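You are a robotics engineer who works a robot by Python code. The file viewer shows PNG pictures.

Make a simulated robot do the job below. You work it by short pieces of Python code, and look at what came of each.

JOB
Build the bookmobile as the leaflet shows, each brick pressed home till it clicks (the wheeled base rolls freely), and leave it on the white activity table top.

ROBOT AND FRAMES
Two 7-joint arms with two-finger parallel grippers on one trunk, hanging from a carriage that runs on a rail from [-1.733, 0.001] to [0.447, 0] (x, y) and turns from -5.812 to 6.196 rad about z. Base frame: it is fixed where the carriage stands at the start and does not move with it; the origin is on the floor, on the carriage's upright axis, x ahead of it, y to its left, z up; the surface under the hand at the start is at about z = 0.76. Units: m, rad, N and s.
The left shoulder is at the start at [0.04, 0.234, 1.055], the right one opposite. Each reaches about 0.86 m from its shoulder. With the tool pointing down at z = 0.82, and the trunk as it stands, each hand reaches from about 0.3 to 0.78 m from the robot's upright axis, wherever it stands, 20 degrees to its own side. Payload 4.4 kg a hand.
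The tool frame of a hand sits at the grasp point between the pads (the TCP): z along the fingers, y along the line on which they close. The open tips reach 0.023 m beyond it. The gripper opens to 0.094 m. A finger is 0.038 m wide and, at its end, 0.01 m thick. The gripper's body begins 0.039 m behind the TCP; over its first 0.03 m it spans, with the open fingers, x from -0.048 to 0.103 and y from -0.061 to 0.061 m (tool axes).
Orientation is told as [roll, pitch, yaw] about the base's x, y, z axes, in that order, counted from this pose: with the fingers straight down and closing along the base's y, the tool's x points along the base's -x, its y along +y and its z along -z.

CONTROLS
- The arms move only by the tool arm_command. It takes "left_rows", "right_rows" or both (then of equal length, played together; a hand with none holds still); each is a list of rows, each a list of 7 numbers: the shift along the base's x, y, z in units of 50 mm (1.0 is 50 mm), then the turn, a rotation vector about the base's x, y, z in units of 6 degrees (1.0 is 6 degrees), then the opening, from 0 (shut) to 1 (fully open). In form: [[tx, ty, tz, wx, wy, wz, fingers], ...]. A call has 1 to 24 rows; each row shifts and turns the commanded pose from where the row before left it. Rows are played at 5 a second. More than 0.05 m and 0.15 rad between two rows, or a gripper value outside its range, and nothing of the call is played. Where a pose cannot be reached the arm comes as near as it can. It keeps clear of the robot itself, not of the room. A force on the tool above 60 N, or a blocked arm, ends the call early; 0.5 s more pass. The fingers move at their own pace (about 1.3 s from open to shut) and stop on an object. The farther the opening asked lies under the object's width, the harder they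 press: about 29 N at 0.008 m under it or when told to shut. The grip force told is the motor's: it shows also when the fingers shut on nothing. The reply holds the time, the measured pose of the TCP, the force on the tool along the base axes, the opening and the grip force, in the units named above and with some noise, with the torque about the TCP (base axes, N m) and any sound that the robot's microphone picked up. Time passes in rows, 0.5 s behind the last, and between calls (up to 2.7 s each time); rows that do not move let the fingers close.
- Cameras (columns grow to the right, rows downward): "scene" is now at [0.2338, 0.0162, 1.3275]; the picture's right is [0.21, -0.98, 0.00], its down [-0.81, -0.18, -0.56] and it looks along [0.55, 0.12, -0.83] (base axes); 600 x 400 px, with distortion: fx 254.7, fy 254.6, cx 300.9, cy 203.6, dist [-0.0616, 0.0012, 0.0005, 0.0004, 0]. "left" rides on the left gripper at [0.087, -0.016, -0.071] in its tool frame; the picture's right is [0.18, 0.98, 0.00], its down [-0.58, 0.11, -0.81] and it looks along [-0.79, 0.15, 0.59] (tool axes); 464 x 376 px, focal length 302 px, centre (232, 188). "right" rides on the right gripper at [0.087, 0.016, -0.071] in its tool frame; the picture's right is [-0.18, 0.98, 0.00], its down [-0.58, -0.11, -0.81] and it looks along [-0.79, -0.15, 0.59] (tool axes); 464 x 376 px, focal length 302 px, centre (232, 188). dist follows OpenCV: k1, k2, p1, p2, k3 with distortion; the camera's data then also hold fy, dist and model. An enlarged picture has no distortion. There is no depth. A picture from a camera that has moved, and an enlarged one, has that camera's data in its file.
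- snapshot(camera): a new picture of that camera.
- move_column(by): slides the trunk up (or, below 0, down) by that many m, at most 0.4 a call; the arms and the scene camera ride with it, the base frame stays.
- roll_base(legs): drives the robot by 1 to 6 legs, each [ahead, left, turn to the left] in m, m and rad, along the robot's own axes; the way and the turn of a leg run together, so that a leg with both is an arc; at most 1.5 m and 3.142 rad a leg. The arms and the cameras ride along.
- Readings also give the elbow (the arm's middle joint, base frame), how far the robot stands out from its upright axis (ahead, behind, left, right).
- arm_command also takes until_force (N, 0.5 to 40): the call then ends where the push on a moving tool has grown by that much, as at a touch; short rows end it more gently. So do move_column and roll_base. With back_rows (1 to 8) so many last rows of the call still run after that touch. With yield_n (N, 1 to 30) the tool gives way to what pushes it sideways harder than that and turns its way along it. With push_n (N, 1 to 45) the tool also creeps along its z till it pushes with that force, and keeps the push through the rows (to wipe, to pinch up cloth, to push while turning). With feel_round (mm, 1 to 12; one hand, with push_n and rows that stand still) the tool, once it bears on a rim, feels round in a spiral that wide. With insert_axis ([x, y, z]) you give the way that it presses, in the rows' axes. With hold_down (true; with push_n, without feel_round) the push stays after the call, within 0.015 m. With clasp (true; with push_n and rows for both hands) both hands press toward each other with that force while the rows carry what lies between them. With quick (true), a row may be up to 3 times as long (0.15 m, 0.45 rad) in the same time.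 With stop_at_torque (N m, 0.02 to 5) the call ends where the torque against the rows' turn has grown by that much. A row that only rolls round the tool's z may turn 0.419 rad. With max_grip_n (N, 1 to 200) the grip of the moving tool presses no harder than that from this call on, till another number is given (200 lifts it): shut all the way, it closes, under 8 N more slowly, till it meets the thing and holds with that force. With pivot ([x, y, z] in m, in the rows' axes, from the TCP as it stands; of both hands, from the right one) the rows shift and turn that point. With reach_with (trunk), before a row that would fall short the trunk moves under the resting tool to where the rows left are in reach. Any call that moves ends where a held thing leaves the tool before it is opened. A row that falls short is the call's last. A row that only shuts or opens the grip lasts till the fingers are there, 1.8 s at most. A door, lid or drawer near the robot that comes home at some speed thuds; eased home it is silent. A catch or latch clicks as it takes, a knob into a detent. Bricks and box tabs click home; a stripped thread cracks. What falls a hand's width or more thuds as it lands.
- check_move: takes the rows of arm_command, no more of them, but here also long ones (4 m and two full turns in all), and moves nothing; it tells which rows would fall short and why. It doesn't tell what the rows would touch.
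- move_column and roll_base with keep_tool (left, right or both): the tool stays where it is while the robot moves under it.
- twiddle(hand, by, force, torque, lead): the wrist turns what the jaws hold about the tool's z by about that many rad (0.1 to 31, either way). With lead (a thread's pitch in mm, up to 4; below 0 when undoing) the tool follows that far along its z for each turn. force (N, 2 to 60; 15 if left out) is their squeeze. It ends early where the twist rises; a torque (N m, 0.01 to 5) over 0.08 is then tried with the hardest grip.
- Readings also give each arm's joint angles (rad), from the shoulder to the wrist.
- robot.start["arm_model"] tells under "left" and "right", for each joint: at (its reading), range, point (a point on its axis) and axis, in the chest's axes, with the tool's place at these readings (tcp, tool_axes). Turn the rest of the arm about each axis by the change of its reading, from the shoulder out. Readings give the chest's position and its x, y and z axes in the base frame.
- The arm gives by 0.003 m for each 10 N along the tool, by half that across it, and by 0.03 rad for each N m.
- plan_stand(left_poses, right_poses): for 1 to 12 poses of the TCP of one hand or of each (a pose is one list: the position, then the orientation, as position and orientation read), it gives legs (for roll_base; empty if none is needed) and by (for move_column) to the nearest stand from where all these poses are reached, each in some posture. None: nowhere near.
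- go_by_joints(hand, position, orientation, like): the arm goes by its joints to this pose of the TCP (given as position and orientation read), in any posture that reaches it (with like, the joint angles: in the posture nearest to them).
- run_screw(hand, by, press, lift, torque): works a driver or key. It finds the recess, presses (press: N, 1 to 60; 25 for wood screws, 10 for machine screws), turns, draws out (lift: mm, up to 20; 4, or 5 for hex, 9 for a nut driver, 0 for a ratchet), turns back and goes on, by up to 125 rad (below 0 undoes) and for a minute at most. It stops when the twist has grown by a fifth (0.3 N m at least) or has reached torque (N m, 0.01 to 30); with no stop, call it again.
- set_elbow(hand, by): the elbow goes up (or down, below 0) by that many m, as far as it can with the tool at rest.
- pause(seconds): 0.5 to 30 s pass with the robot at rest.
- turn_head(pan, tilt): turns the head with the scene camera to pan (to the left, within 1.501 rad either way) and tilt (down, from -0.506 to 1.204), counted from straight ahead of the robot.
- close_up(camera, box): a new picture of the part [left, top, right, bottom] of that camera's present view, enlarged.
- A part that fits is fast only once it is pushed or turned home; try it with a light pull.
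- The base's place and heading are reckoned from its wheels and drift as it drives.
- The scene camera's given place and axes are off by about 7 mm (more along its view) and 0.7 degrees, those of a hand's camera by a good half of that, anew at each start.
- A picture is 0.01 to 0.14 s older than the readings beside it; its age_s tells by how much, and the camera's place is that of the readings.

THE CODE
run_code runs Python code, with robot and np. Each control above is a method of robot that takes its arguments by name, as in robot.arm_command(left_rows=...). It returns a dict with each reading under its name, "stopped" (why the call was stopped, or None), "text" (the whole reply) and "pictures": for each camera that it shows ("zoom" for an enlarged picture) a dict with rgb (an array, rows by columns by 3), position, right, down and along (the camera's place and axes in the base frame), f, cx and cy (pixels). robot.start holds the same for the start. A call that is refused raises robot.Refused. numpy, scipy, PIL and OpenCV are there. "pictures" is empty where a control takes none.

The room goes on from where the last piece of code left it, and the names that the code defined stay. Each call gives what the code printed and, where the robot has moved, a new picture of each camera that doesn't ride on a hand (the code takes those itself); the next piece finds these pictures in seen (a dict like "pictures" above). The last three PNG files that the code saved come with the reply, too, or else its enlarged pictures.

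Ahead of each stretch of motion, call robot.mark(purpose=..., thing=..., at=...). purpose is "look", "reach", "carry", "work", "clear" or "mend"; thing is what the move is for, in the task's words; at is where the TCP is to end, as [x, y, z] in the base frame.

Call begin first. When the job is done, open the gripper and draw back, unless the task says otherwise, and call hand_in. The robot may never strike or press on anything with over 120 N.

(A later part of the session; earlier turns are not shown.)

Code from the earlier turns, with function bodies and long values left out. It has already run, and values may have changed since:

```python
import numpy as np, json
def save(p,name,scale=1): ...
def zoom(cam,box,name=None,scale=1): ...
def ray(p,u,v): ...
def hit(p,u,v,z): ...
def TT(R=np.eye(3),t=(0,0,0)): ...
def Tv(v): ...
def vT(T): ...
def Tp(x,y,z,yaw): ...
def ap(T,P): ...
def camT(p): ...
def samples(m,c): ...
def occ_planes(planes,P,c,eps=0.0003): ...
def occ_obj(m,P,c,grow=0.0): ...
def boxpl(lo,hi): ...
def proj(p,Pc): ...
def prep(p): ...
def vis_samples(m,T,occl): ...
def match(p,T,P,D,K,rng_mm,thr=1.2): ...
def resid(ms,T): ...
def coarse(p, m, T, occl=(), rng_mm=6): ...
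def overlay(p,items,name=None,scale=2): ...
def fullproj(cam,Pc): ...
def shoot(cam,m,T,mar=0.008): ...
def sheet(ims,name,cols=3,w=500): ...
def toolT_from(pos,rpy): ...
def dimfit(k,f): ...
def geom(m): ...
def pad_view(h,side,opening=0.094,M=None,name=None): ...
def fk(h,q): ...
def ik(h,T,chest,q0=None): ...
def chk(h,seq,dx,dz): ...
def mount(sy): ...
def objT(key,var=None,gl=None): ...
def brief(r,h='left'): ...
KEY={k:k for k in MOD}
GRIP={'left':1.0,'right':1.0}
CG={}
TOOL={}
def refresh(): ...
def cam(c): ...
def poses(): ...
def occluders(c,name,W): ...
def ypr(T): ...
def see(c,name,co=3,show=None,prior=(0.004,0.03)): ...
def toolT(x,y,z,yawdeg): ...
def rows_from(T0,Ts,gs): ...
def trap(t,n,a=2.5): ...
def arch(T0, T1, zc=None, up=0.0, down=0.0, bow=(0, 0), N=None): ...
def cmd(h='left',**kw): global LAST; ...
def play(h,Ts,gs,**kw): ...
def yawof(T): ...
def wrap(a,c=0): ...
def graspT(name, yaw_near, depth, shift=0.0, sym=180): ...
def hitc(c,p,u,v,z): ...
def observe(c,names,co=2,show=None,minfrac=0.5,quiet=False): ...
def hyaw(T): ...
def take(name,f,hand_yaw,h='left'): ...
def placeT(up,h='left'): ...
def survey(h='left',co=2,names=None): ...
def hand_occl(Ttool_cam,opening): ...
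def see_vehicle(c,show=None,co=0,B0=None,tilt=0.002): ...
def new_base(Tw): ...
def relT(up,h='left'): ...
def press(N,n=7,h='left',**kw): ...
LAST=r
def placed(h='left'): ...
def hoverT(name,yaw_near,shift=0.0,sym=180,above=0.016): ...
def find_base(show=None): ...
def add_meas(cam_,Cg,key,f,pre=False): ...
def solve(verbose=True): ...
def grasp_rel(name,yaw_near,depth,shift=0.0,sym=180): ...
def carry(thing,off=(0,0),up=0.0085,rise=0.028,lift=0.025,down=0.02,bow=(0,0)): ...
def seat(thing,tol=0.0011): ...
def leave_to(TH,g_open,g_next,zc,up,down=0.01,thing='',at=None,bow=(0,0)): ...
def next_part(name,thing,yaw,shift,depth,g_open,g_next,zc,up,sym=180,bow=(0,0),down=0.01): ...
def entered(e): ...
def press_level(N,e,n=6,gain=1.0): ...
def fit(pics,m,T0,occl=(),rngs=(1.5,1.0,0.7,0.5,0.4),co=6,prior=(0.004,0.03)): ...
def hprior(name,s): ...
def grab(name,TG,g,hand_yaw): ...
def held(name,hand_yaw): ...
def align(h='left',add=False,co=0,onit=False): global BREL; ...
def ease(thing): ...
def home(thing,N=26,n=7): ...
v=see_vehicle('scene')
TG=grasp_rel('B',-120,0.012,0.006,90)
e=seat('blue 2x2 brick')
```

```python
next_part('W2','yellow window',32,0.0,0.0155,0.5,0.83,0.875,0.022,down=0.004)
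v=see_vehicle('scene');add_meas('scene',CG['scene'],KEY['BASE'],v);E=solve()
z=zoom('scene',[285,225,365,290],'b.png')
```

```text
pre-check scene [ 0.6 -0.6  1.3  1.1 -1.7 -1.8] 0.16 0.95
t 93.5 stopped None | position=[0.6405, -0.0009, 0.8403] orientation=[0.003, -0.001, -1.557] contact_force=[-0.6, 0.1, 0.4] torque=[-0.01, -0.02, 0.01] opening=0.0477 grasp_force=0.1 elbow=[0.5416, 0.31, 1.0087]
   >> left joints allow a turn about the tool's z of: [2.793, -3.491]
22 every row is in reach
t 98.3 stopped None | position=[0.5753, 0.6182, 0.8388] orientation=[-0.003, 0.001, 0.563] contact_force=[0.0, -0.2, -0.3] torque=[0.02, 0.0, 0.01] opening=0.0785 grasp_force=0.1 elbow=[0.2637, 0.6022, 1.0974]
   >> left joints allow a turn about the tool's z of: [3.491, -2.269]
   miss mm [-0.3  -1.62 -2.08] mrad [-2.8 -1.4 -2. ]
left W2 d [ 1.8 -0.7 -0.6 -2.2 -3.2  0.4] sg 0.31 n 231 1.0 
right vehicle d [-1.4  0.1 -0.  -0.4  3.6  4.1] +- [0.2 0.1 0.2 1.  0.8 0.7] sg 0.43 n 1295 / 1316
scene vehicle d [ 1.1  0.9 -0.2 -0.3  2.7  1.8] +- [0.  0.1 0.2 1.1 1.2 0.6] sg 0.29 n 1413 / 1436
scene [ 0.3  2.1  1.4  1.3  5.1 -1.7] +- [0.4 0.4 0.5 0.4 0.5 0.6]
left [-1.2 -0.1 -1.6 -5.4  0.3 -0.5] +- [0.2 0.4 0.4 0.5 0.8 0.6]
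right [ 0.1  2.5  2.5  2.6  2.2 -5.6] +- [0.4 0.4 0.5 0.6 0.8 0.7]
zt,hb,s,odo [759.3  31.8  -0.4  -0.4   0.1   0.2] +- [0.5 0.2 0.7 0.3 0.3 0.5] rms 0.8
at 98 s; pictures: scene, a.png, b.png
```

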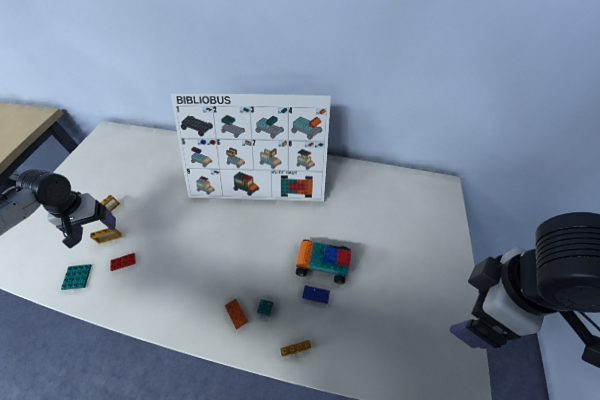

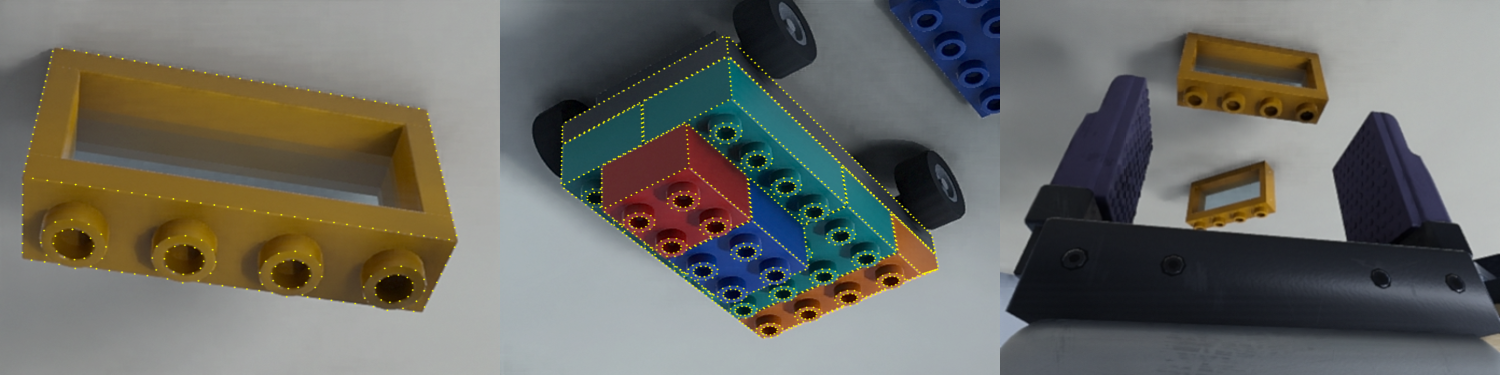

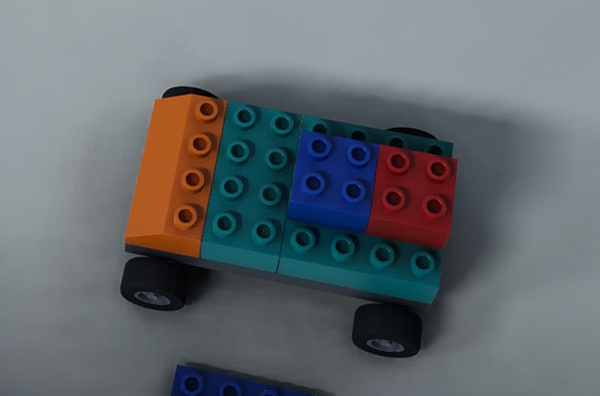

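```python
TG=grasp_rel('W2',32,0.015,0.0);grab('W2',TG,0.5,0)
r=carry('yellow window',off=(0,-0.003),rise=0.027,lift=0.012,down=0.016)
e=align(co=2.5,add=True)
```

```text
W2 seen d [ 1.2 -0.4 -0.6 -1.2 -4.  -1.2] sg 0.34 frac 0.99
t 100.1 stopped None | position=[0.5764, 0.6154, 0.8063] orientation=[0.005, -0.004, 0.564] contact_force=[-0.5, 0.4, 0.2] torque=[0.02, -0.02, 0.01] opening=0.0629 grasp_force=29.0 elbow=[0.2714, 0.6001, 1.0811]
   >> left joints allow a turn about the tool's z of: [3.491, -2.269]
   miss mm [-0.1  -0.62  1.59] mrad [ 5.1  0.1 -1. ]
held: d [ 1.3 -0.8  0.5 -2.2 -3.7 -3.2] sg 0.58 frac 0.85 in tool [ 0.1  0.2 46.8] z axis [-0.005  0.008 -1.   ]
23 every row is in reach
t 105.0 stopped None | position=[0.6683, -0.0227, 0.866] orientation=[0.005, -0.007, 0.013] contact_force=[0.2, 0.2, -0.6] torque=[0.0, 0.03, 0.01] opening=0.063 grasp_force=28.8 elbow=[0.5451, 0.282, 1.0104]
   >> left joints allow a turn about the tool's z of: [4.363, -1.92]
   miss mm [-1.48  0.65 -0.13] mrad [-4.5  0.8 -1.2]
in-hand change [-0.2  0.3 -0.3 -1.5  2.1  1.6] pos in tool [-0.2  0.4 47.1] sg 0.96 frac 0.73
left  vehicle d [0.4 1.9 0.3 0.1 0.2 2. ] +- [0.  0.  0.1 1.  0.7 0.6] sg 0.48 n 629 / 664
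W2 OFF goal u,v,z mm; mrad [ 0.16 -3.59  7.75  2.21  2.1  -1.67]
at 105 s; pictures: scene, b.png, a.png
```

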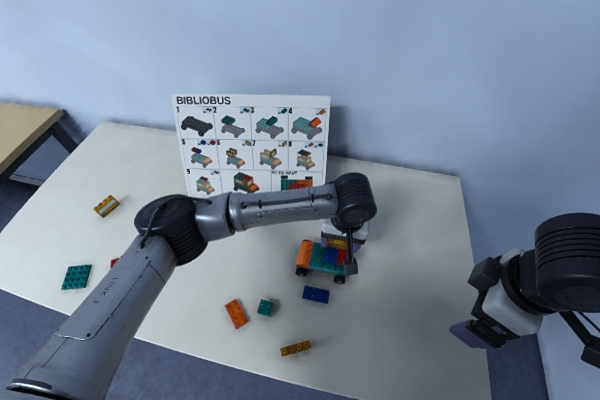

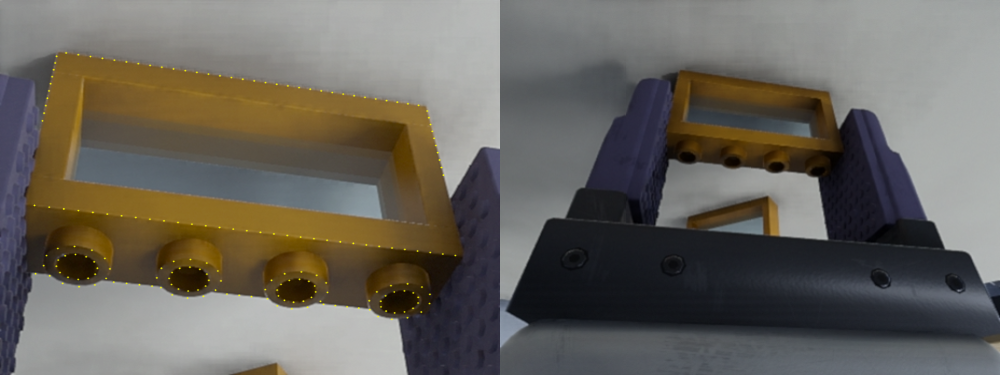

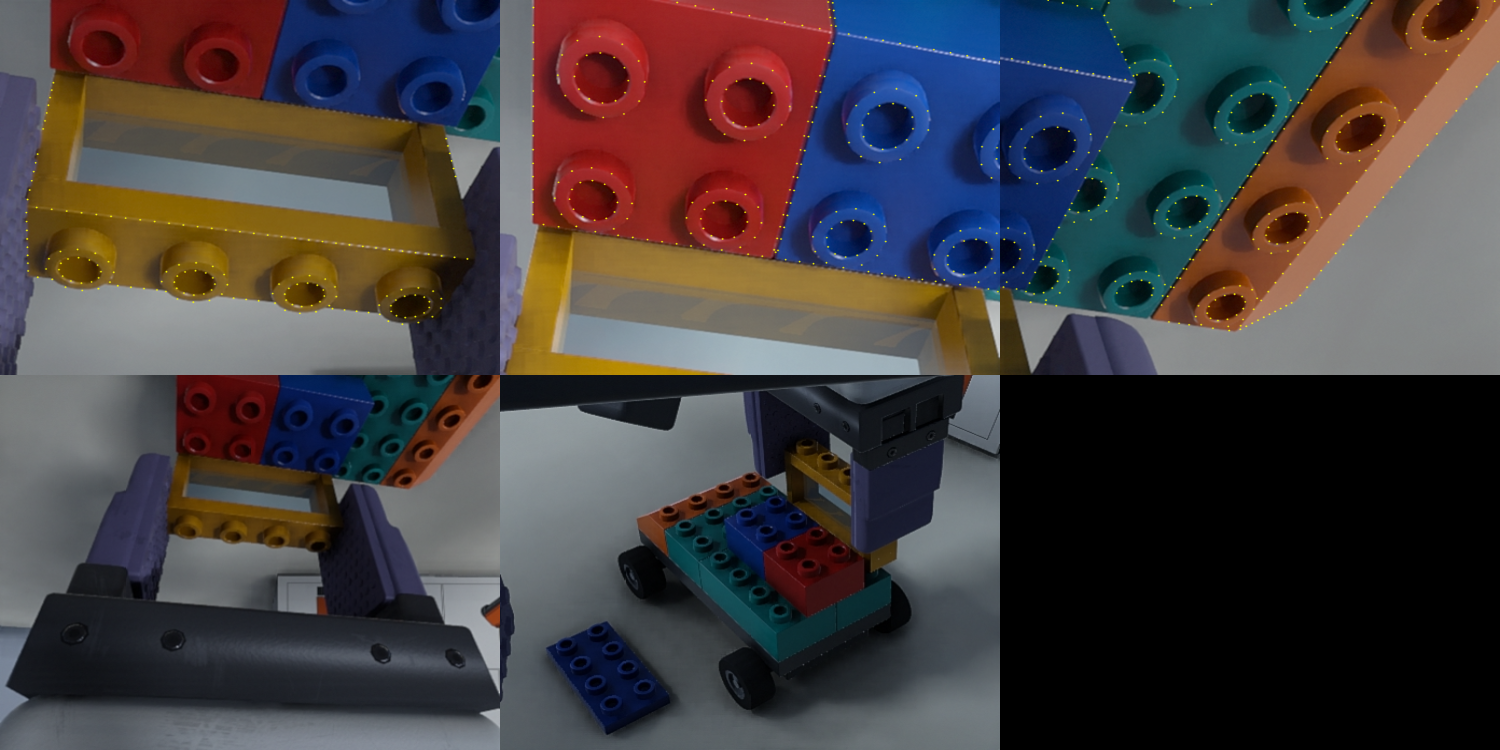

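```python
COMP=np.zeros(2)
def press(N,n=7,h='left',comp=(-0.00003,0.00008),**kw):
    s=np.array(comp)*N;COMP[:]+=s;w=[0.45,0.35,0.2]+[0]*(n-3)
    r=cmd(h,**{h+'_rows':[[float(s[0]*k/0.05),float(s[1]*k/0.05),0,0,0,0,GRIP[h]] for k in w]},push_n=N,**kw);refresh();return r
def ease(thing):
    robot.mark(purpose='clear',thing=thing,at=(TOOL['left'][:3,3]+[0,0,0.04]).tolist())
    dz=LAST['left_contact_force'][2]*0.00046
    r=cmd(left_rows=[[float(-COMP[0]/0.1),float(-COMP[1]/0.1),dz/0.05/2,0,0,0,GRIP['left']]]*2);COMP[:]=0;refresh();return align(onit=True)
e=seat('yellow window')
if entered(e): print(home('yellow window',22))
```

```text
t 105.9 stopped None | position=[0.6664, -0.021, 0.865] orientation=[0.005, -0.007, 0.013] contact_force=[-0.6, -0.4, -0.6] torque=[0.0, 0.01, -0.03] opening=0.063 grasp_force=28.7 elbow=[0.5477, 0.2837, 1.0119]
   >> left joints allow a turn about the tool's z of: [4.363, -1.92]
   miss mm [1.38 1.15 0.35] mrad [ 0.3  2.7 -3.3]
in-hand change [-0.  -0.  -0.  -1.2  1.2  1.1] pos in tool [-0.2  0.4 47.2] sg 0.95 frac 0.73
left  vehicle d [ 0.7  1.2  0.8  0.4 -1.4 -0.1] +- [0.  0.  0.1 0.9 0.6 0.5] sg 0.45 n 686 / 695
W2 OFF goal u,v,z mm; mrad [ 0.96 -0.69  6.1   3.73  0.18 -0.14]
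t 107.0 stopped None | position=[0.6641, -0.0235, 0.8608] orientation=[0.007, -0.013, 0.013] contact_force=[-0.6, -0.2, 7.4] torque=[-0.02, 0.02, 0.02] opening=0.063 grasp_force=28.9 elbow=[0.5471, 0.2814, 1.011]
   >> left joints allow a turn about the tool's z of: [4.363, -1.92]
   miss mm [-0.35 -1.67  3.33] mrad [-2.7 -5.1  1.3]
in-hand change [ 0.  -0.  -0.  -1.  -0.5 -0.3] pos in tool [-0.2  0.4 47.2] sg 0.94 frac 0.71
left  vehicle d [-1.1  1.9  0.8 -0.2 -0.1  1.7] +- [0.  0.  0.1 1.  0.7 0.6] sg 0.47 n 711 / 698
W2 OFF goal u,v,z mm; mrad [-0.07 -0.43  2.69 -3.46  1.87 -0.86]
t 108.7 stopped None | position=[0.6653, -0.0211, 0.8565] orientation=[0.007, -0.011, 0.013] contact_force=[-3.3, 0.7, 21.5] torque=[0.08, 0.22, 0.02] opening=0.063 grasp_force=29.3 elbow=[0.5454, 0.2798, 1.0068]
   >> left joints allow a turn about the tool's z of: [4.363, -1.92] | heard: click
in-hand change [ -0.1  -0.4   0.  -12.9   1.7   0.9] pos in tool [ 0.2  0.4 47.2] sg 0.85 frac 0.71
left  vehicle d [ 1.5  1.2  1.   1.2 -1.4  0.2] +- [0.  0.  0.1 0.9 0.6 0.5] sg 0.47 n 738 / 711
W2 OFF goal u,v,z mm; mrad [-0.   -0.4  -0.54 12.09  0.01 -0.44]
t 109.3 stopped None | position=[0.6644, -0.0222, 0.8575] orientation=[0.007, -0.014, 0.013] contact_force=[-1.0, -0.2, 1.2] torque=[-0.03, -0.05, 0.01] opening=0.063 grasp_force=28.5 elbow=[0.5454, 0.2798, 1.0068]
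   >> left joints allow a turn about the tool's z of: [4.363, -1.92]
in-hand change [-0.  -0.1  0.  -3.5 -0.2 -0.3] pos in tool [ 0.3  0.4 47.2] sg 0.81 frac 0.71
left  vehicle d [-0.3  1.5 -0.2 -0.5 -0.5  1.7] +- [0.  0.  0.1 1.  0.6 0.6] sg 0.48 n 735 / 705
W2 OFF goal u,v,z mm; mrad [-0.02 -0.23 -0.45 12.39  0.09 -0.29]
True
at 110 s; pictures: scene, a.png
```

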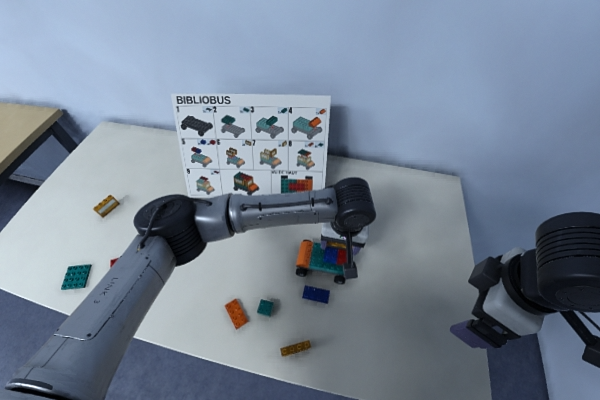

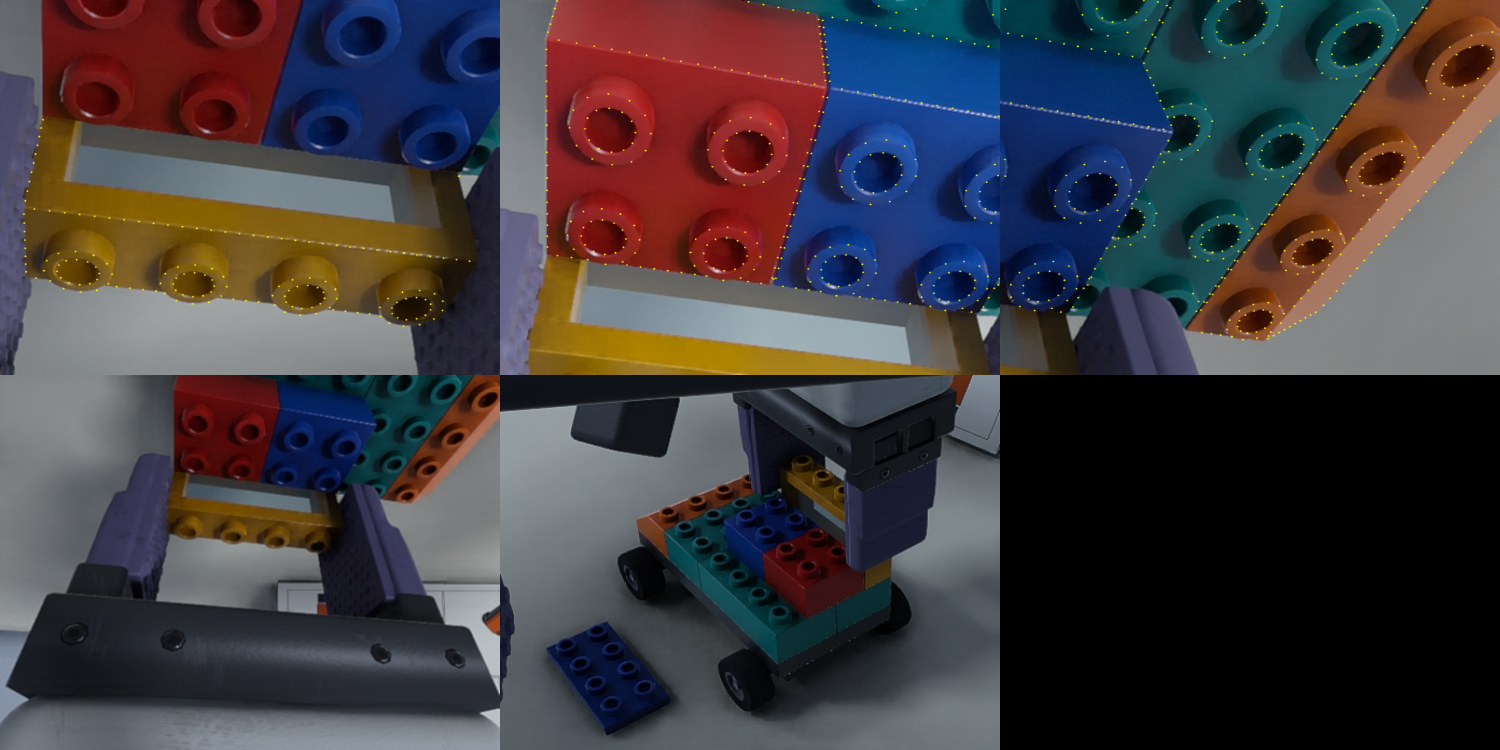

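```python
ch=TT(t=LAST['chest position']);q,err=ik('left',graspT('W3',28,0.015),ch,np.array(LAST['left_joint angles']));print(q.round(2),err,ap(ch,fk('left',q)[1][3]).round(3))
next_part('W3','second yellow window',28,0.0,0.015,0.83,0.83,0.888,0.022,down=0.004)
v=see_vehicle('scene')
if v and v['sg']<0.4 and v['n']>900: add_meas('scene',CG['scene'],KEY['BASE'],v)
E=solve(False)
```

```text
[ 0.83  0.4  -1.46  2.29  0.92 -1.85  2.24] 0.000729900392424158 [0.462 0.35  0.897]
pre-check scene [ 0.1  0.2  0.3  8.  -1.2 -0.8] 0.38 1.0
pre-check right [  0.9   0.8  -1.3 -10.1  -0.1   1.3] 0.49 0.35
t 110.3 stopped None | position=[0.665, -0.0227, 0.8562] orientation=[0.007, -0.014, 0.013] contact_force=[1.1, -0.6, 0.2] torque=[0.0, 0.0, -0.03] opening=0.0779 grasp_force=0.1 elbow=[0.5455, 0.2798, 1.01]
   >> left joints allow a turn about the tool's z of: [4.363, -1.92]
12 every row is in reach
t 113.2 stopped None | position=[0.4283, 0.033, 0.8424] orientation=[0.004, -0.001, 0.487] contact_force=[0.5, 1.0, 0.1] torque=[0.04, 0.0, -0.04] opening=0.0779 grasp_force=0.0 elbow=[0.5107, 0.3458, 0.9705]
   >> left joints allow a turn about the tool's z of: [6.109, -0.698]
   miss mm [-0.36  1.33  0.03] mrad [3.3 0.3 4.9]
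left W3 d [-1.2 -0.3 -1.  -2.2  1.  -1.1] sg 0.35 n 230 0.99 
right vehicle d [ 1.   0.2 -2.5 -0.4  3.  -1. ] +- [0.1 0.1 0.1 0.9 0.7 0.7] sg 0.38 n 1436 / 1461
scene vehicle d [-0.9  0.7 -0.5  0.3 -0.2  1.5] +- [0.  0.1 0.2 1.1 1.1 0.6] sg 0.29 n 1528 / 1552
at 113 s; pictures: scene, a.png
```

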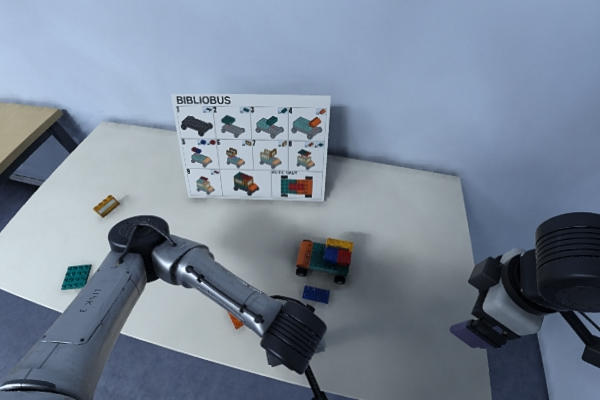

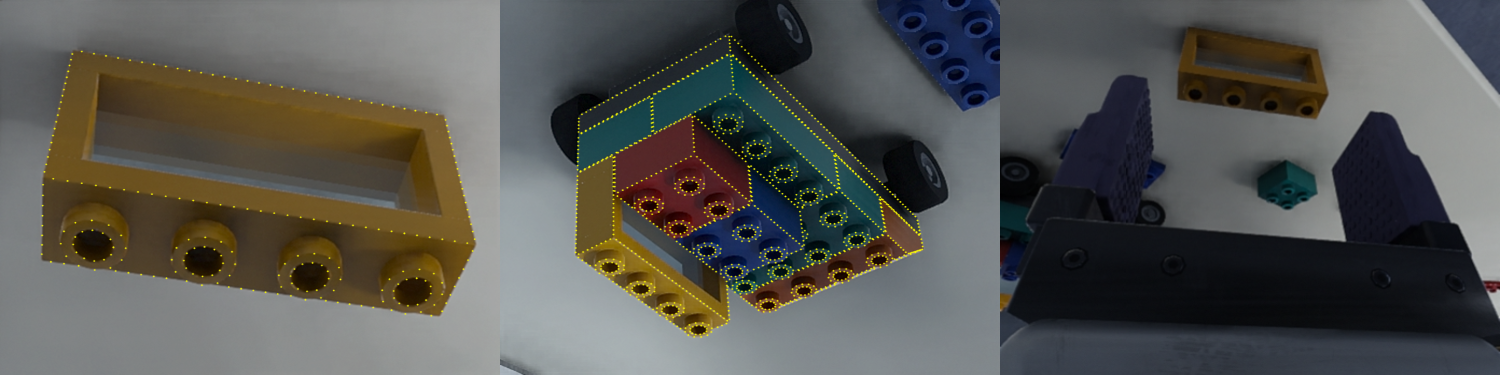

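```python
TG=grasp_rel('W3',28,0.015,0.0);grab('W3',TG,0.5,0)
r=carry('second yellow window',off=(0,0.0035),rise=0.014,lift=0.012,down=0.003)
e=align(co=2.5,add=True)
```

```text
W3 seen d [-0.7 -0.1 -1.1 -1.9  0.2 -0.5] sg 0.35 frac 0.98
t 115.3 stopped None | position=[0.4269, 0.0319, 0.8055] orientation=[0.005, -0.001, 0.477] contact_force=[-0.1, -0.6, -0.2] torque=[-0.01, 0.01, -0.01] opening=0.063 grasp_force=28.7 elbow=[0.503, 0.3499, 0.9529]
   >> left joints allow a turn about the tool's z of: [5.934, -0.873]
   miss mm [ 0.44 -2.54 -0.64] mrad [ 1.6  1.1 -4.2]
held: d [ 1.5 -0.5 -1.2 -2.6 -1.5 -3.5] sg 0.43 frac 0.84 in tool [-0.4  0.2 45.9] z axis [-0.002  0.003 -1.   ]
10 every row is in reach
t 117.6 stopped None | position=[0.6121, -0.0213, 0.8658] orientation=[0.007, -0.002, 0.012] contact_force=[0.0, 0.6, -0.3] torque=[0.03, -0.01, 0.04] opening=0.063 grasp_force=29.0 elbow=[0.5501, 0.2967, 1.0311]
   >> left joints allow a turn about the tool's z of: [4.538, -1.745]
   miss mm [-0.55  1.68  0.36] mrad [ 4.3 -1.5  2.4]
in-hand change [ 0.1 -0.5  0.3 -4.3 -1.7 -0.9] pos in tool [ 0.1  0.1 45.6] sg 0.69 frac 0.84
left  vehicle d [ 0.   1.   0.5  3.3 -1.6  1.3] +- [0.  0.  0.1 1.3 0.9 0.9] sg 0.65 n 583 / 591
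W3 OFF goal u,v,z mm; mrad [ 1.81  3.56  8.67 -0.56 -0.91  0.22]
at 118 s; pictures: scene, b.png, a.png
```

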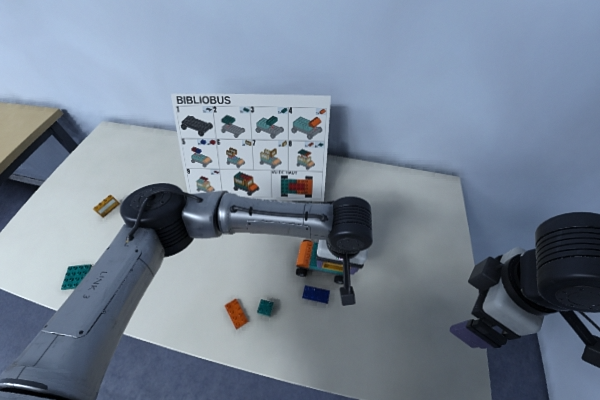

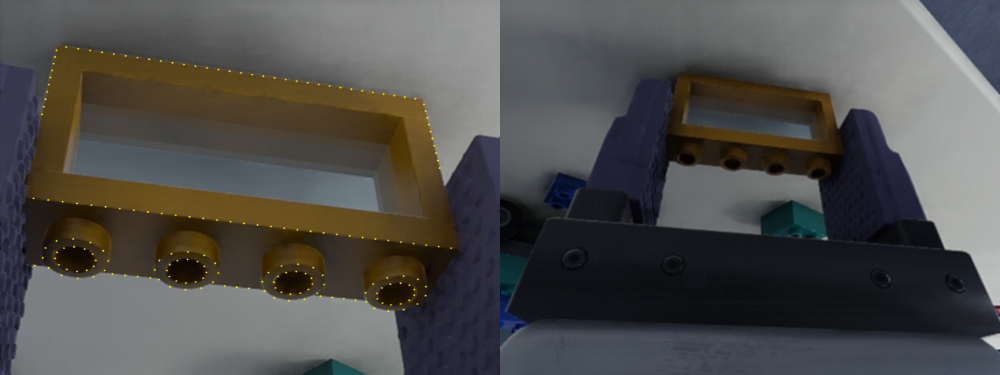

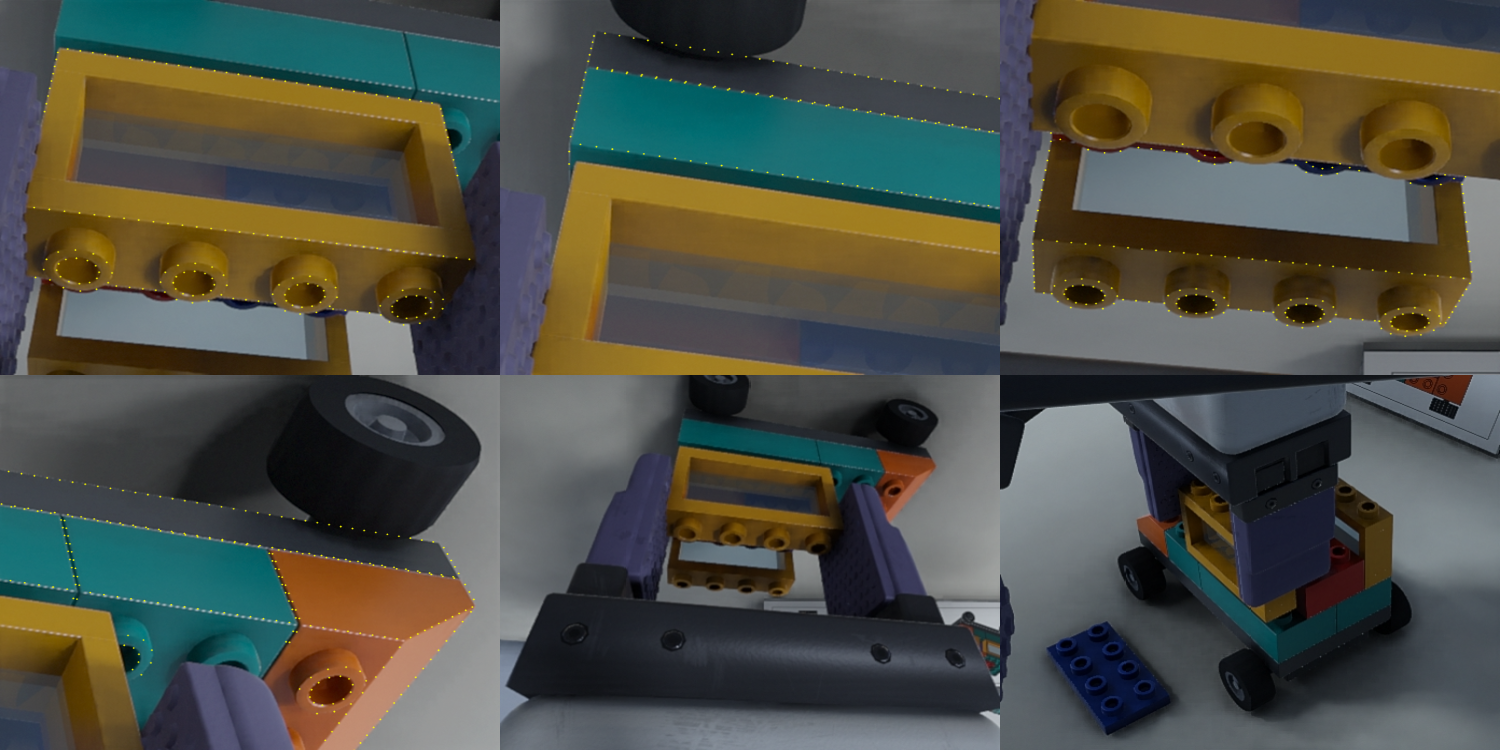

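```python
e=seat('second yellow window')
if entered(e): print(home('second yellow window',22))
```

```text
t 118.4 stopped None | position=[0.6164, -0.0243, 0.8635] orientation=[0.006, -0.005, 0.015] contact_force=[0.9, 0.5, 0.0] torque=[-0.03, 0.01, -0.01] opening=0.063 grasp_force=28.6 elbow=[0.5499, 0.2964, 1.029]
   >> left joints allow a turn about the tool's z of: [4.538, -1.745]
   miss mm [ 2.42 -0.03  1.48] mrad [-0.6 -0.9  1.1]
in-hand change [-0.   0.  -0.1 -2.1  0.  -0.1] pos in tool [ 0.1  0.2 45.7] sg 0.66 frac 0.85
left  vehicle d [ 0.4 -1.3  1.3  3.  -1.2  2.2] +- [0.  0.  0.  1.2 0.8 0.8] sg 0.62 n 600 / 616
W3 OFF goal u,v,z mm; mrad [-0.38 -0.07  6.7   1.54  0.19  0.01]
t 120.2 stopped stopped in row 5 (left hand): the force on the tool changed by as much as was asked; the commanded pose now lies on the row's line, as far along as the tool got | position=[0.6157, -0.0237, 0.8597] orientation=[0.003, -0.003, 0.011] contact_force=[0.0, -0.6, 0.3] torque=[0.01, 0.0, 0.04] opening=0.063 grasp_force=29.1 elbow=[0.5457, 0.2984, 1.0238]
   >> left joints allow a turn about the tool's z of: [4.538, -1.745] | stopped in row 5 (left hand): the force on the tool changed by as much as was asked; the commanded pose now lies on the row's line, as far along as the tool got
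   miss mm [-3.05 -1.19  3.3 ] mrad [-2.4  2.2 -1.8]
in-hand change [-0.  -0.  -0.  -0.7  0.3  0.4] pos in tool [ 0.1  0.2 45.7] sg 0.62 frac 0.85
left  vehicle d [-0.9  1.8  1.2  3.  -0.5  2.4] +- [0.  0.  0.1 1.3 0.9 0.9] sg 0.64 n 584 / 585
W3 OFF goal u,v,z mm; mrad [ 0.05  0.04  2.89  2.96  1.29 -1.67]
t 121.8 stopped None | position=[0.6158, -0.0222, 0.8573] orientation=[0.002, -0.003, 0.011] contact_force=[-3.0, -0.1, 21.3] torque=[0.09, 0.14, 0.04] opening=0.063 grasp_force=28.9 elbow=[0.5488, 0.2956, 1.0237]
   >> left joints allow a turn about the tool's z of: [4.538, -1.745] | heard: click
in-hand change [-0.  -0.  -0.  -2.4  0.4  0.6] pos in tool [ 0.1  0.2 45.8] sg 0.61 frac 0.84
left  vehicle d [-0.8  0.4  0.4  4.3 -0.1  2.3] +- [0.  0.  0.1 1.2 0.8 0.8] sg 0.57 n 581 / 571
W3 OFF goal u,v,z mm; mrad [ 0.03  0.07 -0.23  6.68  4.2  -2.49]
t 122.5 stopped None | position=[0.6162, -0.0229, 0.8563] orientation=[0.002, -0.001, 0.011] contact_force=[0.0, 1.0, 0.6] torque=[-0.05, 0.0, 0.0] opening=0.063 grasp_force=28.8 elbow=[0.547, 0.2968, 1.0251]
   >> left joints allow a turn about the tool's z of: [4.538, -1.745]
in-hand change [ 0.   0.   0.   0.  -0.6 -0.2] pos in tool [ 0.1  0.2 45.8] sg 0.65 frac 0.84
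left  vehicle d [-1.5 -0.3 -0.1  3.4 -0.   2.9] +- [0.  0.  0.1 1.2 0.8 0.8] sg 0.58 n 585 / 574
W3 OFF goal u,v,z mm; mrad [ 0.03  0.05 -0.24  6.4   3.75 -2.57]
True
at 123 s; pictures: scene, a.png
```

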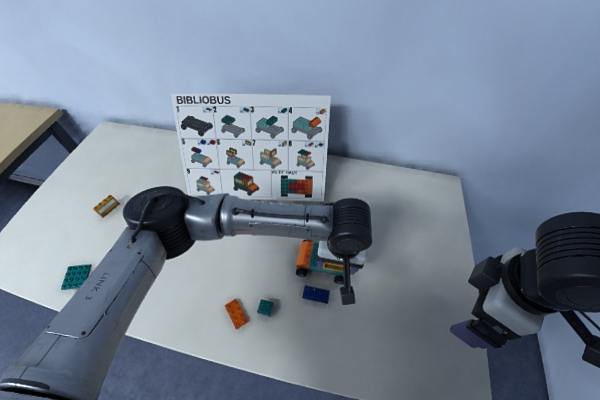

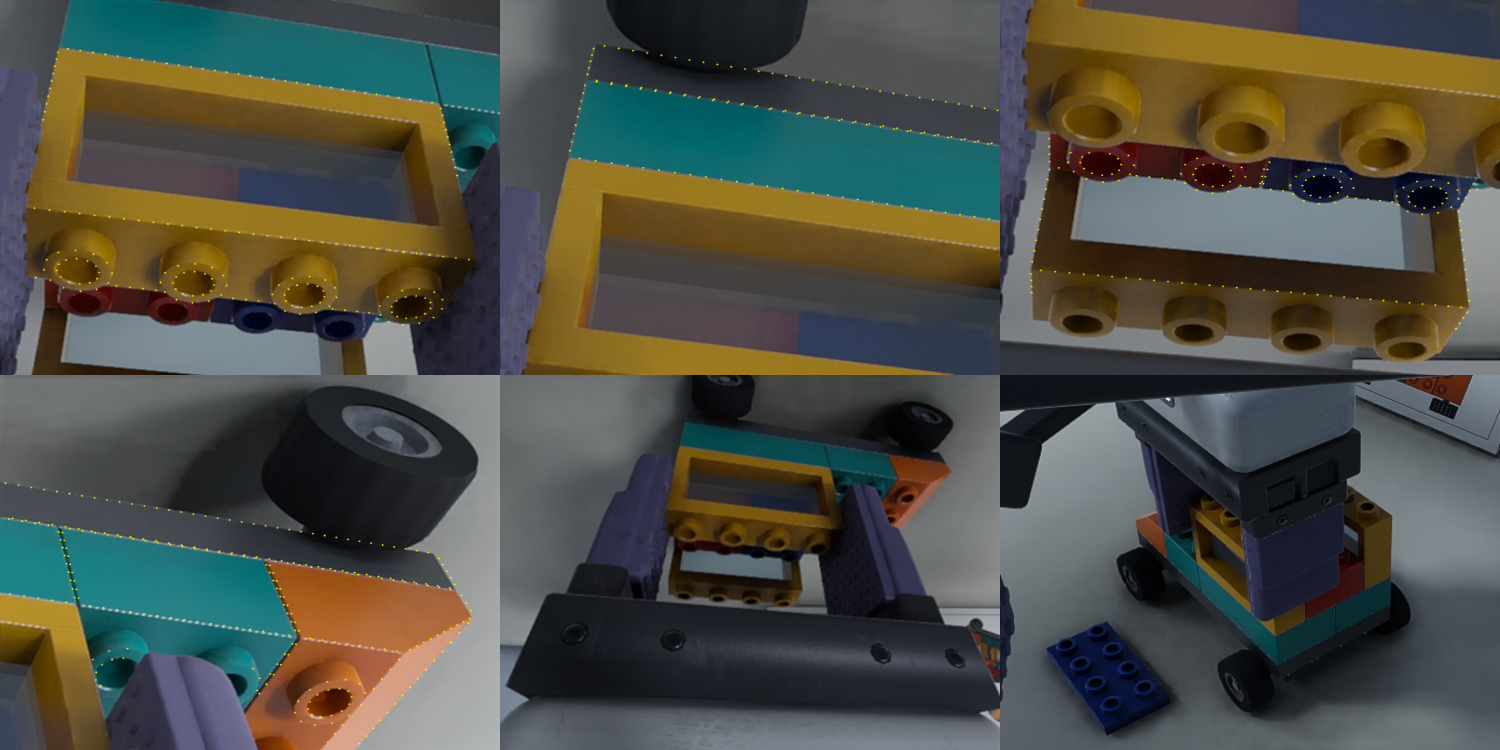

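```python
_arch=arch
def arch(T0,T1,zc=None,up=0.0,down=0.0,bow=(0,0),N=None):
    A=_arch(T0,T1,zc,up,down,bow,N)
    if 24<len(A)<=27: A=_arch(T0,T1,zc,up,down,bow,24)
    return A
next_part('W1','third yellow window',-110,0.0,0.024,0.83,0.83,0.897,0.028,down=0.004,bow=(-0.03,0))
v=see_vehicle('scene')
if v and v['sg']<0.4 and v['n']>900: add_meas('scene',CG['scene'],KEY['BASE'],v)
E=solve(False)
z=zoom('scene',[285,225,365,290],'b.png')
```

```text
pre-check scene [ 0.3  0.3 -0.2 -6.8  1.2 -1. ] 0.15 0.98
t 123.5 stopped None | position=[0.6162, -0.0228, 0.8564] orientation=[0.002, -0.001, 0.011] contact_force=[-0.1, -0.4, -0.2] torque=[-0.02, -0.01, 0.01] opening=0.0778 grasp_force=0.0 elbow=[0.547, 0.2968, 1.0251]
   >> left joints allow a turn about the tool's z of: [4.538, -1.745]
24 every row is in reach
t 128.8 stopped None | position=[0.6629, 0.6806, 0.8405] orientation=[0.002, -0.002, -1.922] contact_force=[0.1, 0.1, 0.1] torque=[-0.01, 0.0, 0.0] opening=0.0778 grasp_force=0.0 elbow=[0.3654, 0.5631, 1.0779]
   >> left joints allow a turn about the tool's z of: [0.698, -5.061]
   miss mm [-0.42  1.69 -0.63] mrad [-2.4 -3.   0.1]
left W1 d [ 0.5 -0.3 -1.1  3.6 -2.5  0. ] sg 0.27 n 232 1.0 
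right vehicle d [ 0.2  0.4 -2.3  1.6  3.2  1.8] +- [0.1 0.1 0.1 0.8 0.7 0.6] sg 0.43 n 1359 / 1377
scene vehicle d [-0.6  0.4 -0.4  1.6  0.8  0.5] +- [0.  0.1 0.2 0.8 0.9 0.5] sg 0.29 n 1538 / 1565
at 129 s; pictures: scene, a.png, b.png
```

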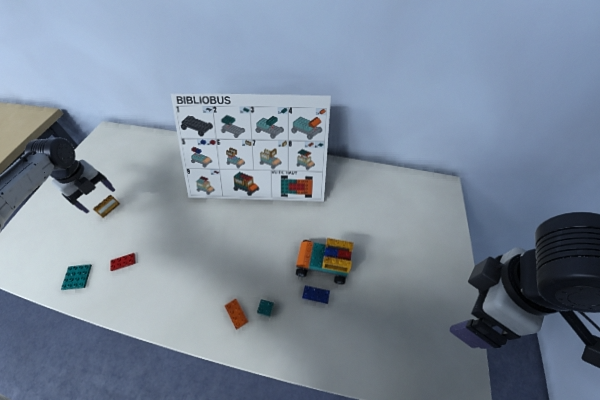

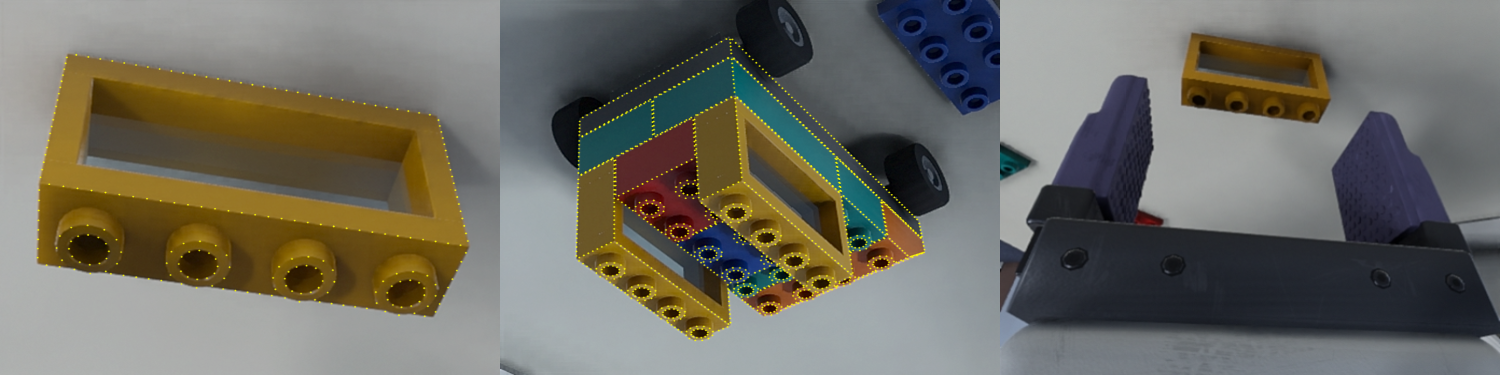

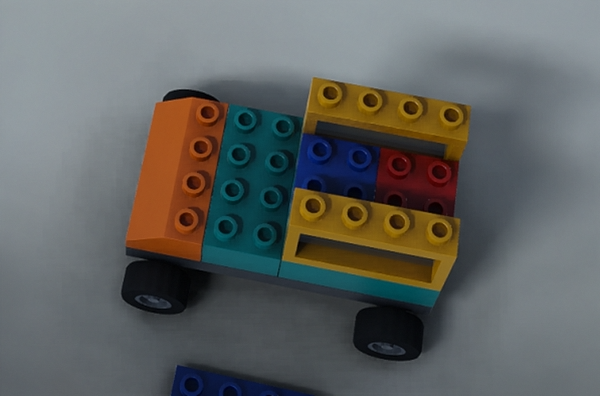

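```python
TG=grasp_rel('W1',-110,0.022,0.0);grab('W1',TG,0.5,-90)
r=carry('third yellow window',off=(0.001,0),rise=0.016,lift=0.012,down=0.003,bow=(-0.03,0))
e=align(co=2.5,add=True)
```

```text
W1 seen d [ 0.2 -0.2 -1.1  3.2 -2.2  0.6] sg 0.34 frac 1.0
t 130.6 stopped None | position=[0.6637, 0.6748, 0.7992] orientation=[-0.004, 0.005, -1.921] contact_force=[0.1, 0.1, 0.8] torque=[-0.01, 0.0, -0.02] opening=0.063 grasp_force=28.7 elbow=[0.3754, 0.5561, 1.06]
   >> left joints allow a turn about the tool's z of: [0.698, -5.236]
   miss mm [ 0.02 -1.08  1.16] mrad [ 6.2  1.7 -1.1]
held: d [ 0.9 -0.8 -0.4  2.7  0.1 -1.7] sg 0.46 frac 0.82 in tool [ 0.2  0.5 39.9] z axis [ 0.003 -0.004 -1.   ]
21 every row is in reach
t 135.1 stopped None | position=[0.6393, 0.0347, 0.8602] orientation=[-0.007, -0.003, -1.554] contact_force=[0.7, 0.2, 0.9] torque=[0.01, -0.01, 0.0] opening=0.063 grasp_force=29.6 elbow=[0.5373, 0.3476, 1.0359]
   >> left joints allow a turn about the tool's z of: [2.793, -3.316]
   miss mm [0.78 0.24 1.18] mrad [-4.3  2.1  0.1]
in-hand change [-0.1  0.2  0.   5.3  2.  -2.2] pos in tool [ 0.5  0.4 39.9] sg 0.49 frac 0.83
left  vehicle d [-1.1 -0.5  0.6 -1.3 -0.2  0.3] +- [0.1 0.1 0.1 1.5 1.3 1.1] sg 0.61 n 524 / 528
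W1 OFF goal u,v,z mm; mrad [ 2.42 -0.08  9.11  5.4  -0.9  -2.43]
at 135 s; pictures: scene, b.png, a.png
```

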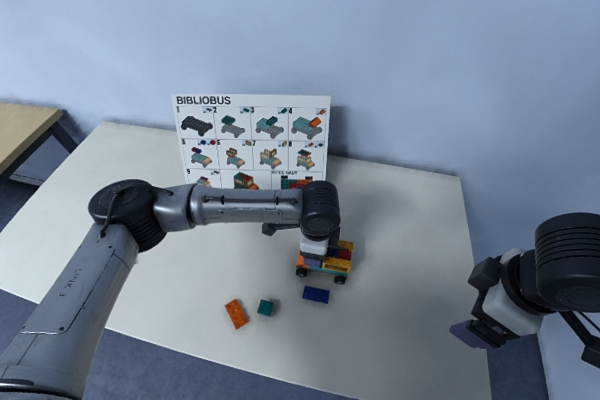

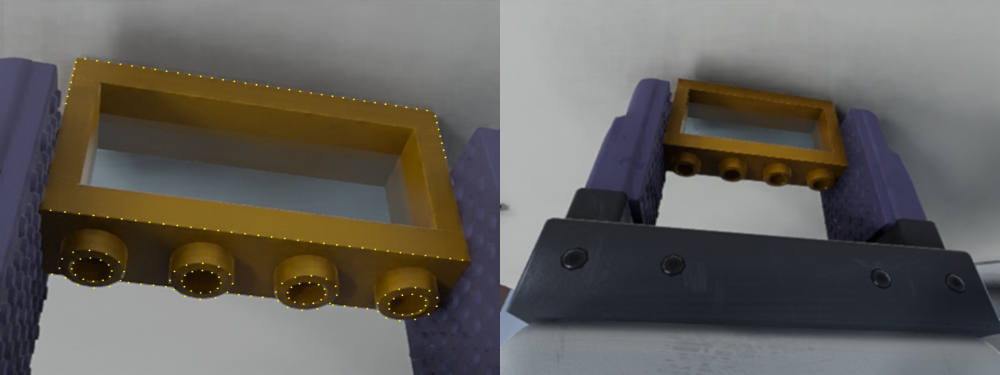

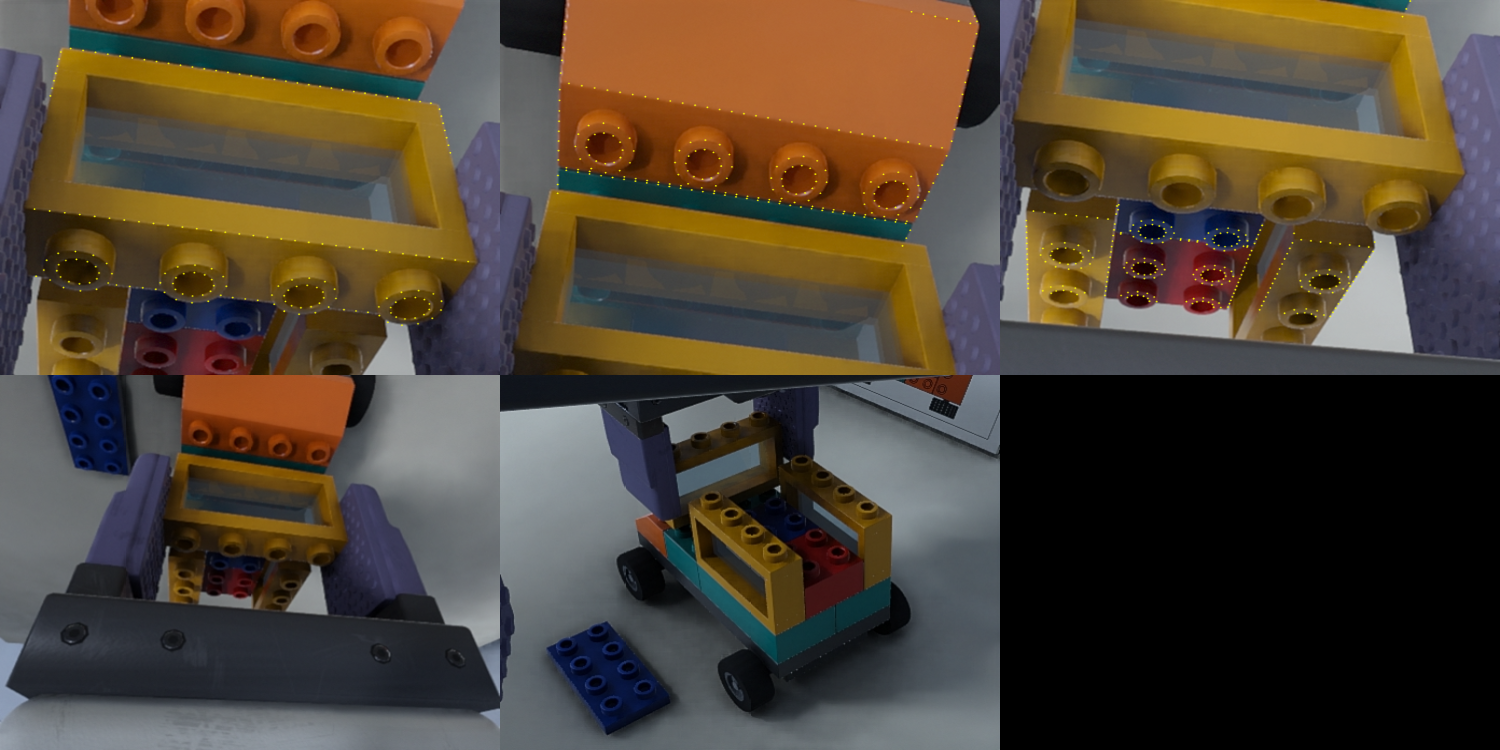

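```python
e=seat('third yellow window')
if entered(e): print(home('third yellow window',22))
```

```text
t 135.8 stopped None | position=[0.637, 0.0328, 0.8561] orientation=[0.002, -0.002, -1.557] contact_force=[-0.6, -0.6, -0.9] torque=[-0.01, 0.03, 0.02] opening=0.063 grasp_force=29.0 elbow=[0.5408, 0.345, 1.0387]
   >> left joints allow a turn about the tool's z of: [2.793, -3.316]
   miss mm [-0.99  1.15 -1.32] mrad [ 1.7 -2.5 -2.5]
in-hand change [ 0.  -0.  -0.1  1.6  0.2 -0.6] pos in tool [ 0.4  0.4 39.9] sg 0.45 frac 0.83
left  vehicle d [-0.9 -0.1  0.1 -0.5 -0.4  1.5] +- [0.1 0.1 0.1 1.5 1.4 1.2] sg 0.64 n 482 / 485
W1 OFF goal u,v,z mm; mrad [ 0.96  0.35  5.28 -3.07 -3.11 -4.34]
t 137.6 stopped stopped in row 5 (left hand): the force on the tool changed by as much as was asked; the commanded pose now lies on the row's line, as far along as the tool got | position=[0.6392, 0.0317, 0.8544] orientation=[0.002, -0.001, -1.55] contact_force=[-0.4, 0.4, 0.5] torque=[-0.03, 0.02, -0.06] opening=0.063 grasp_force=28.5 elbow=[0.54, 0.3431, 1.0359]
   >> left joints allow a turn about the tool's z of: [2.793, -3.316] | stopped in row 5 (left hand): the force on the tool changed by as much as was asked; the commanded pose now lies on the row's line, as far along as the tool got
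   miss mm [-0.64 -0.7   4.62] mrad [ 4.1 -4.   1.2]
in-hand change [ 0.  -0.  -0.1  0.9 -1.   0.9] pos in tool [ 0.4  0.4 40. ] sg 0.48 frac 0.83
left  vehicle d [ 0.4  0.5  1.2 -0.3  0.3  2. ] +- [0.1 0.1 0.1 1.8 1.8 1.6] sg 0.75 n 285 / 480
W1 OFF goal u,v,z mm; mrad [-1.81 -0.07  2.93 -5.34 -5.61  1.63]
at 138 s; pictures: scene, a.png
```

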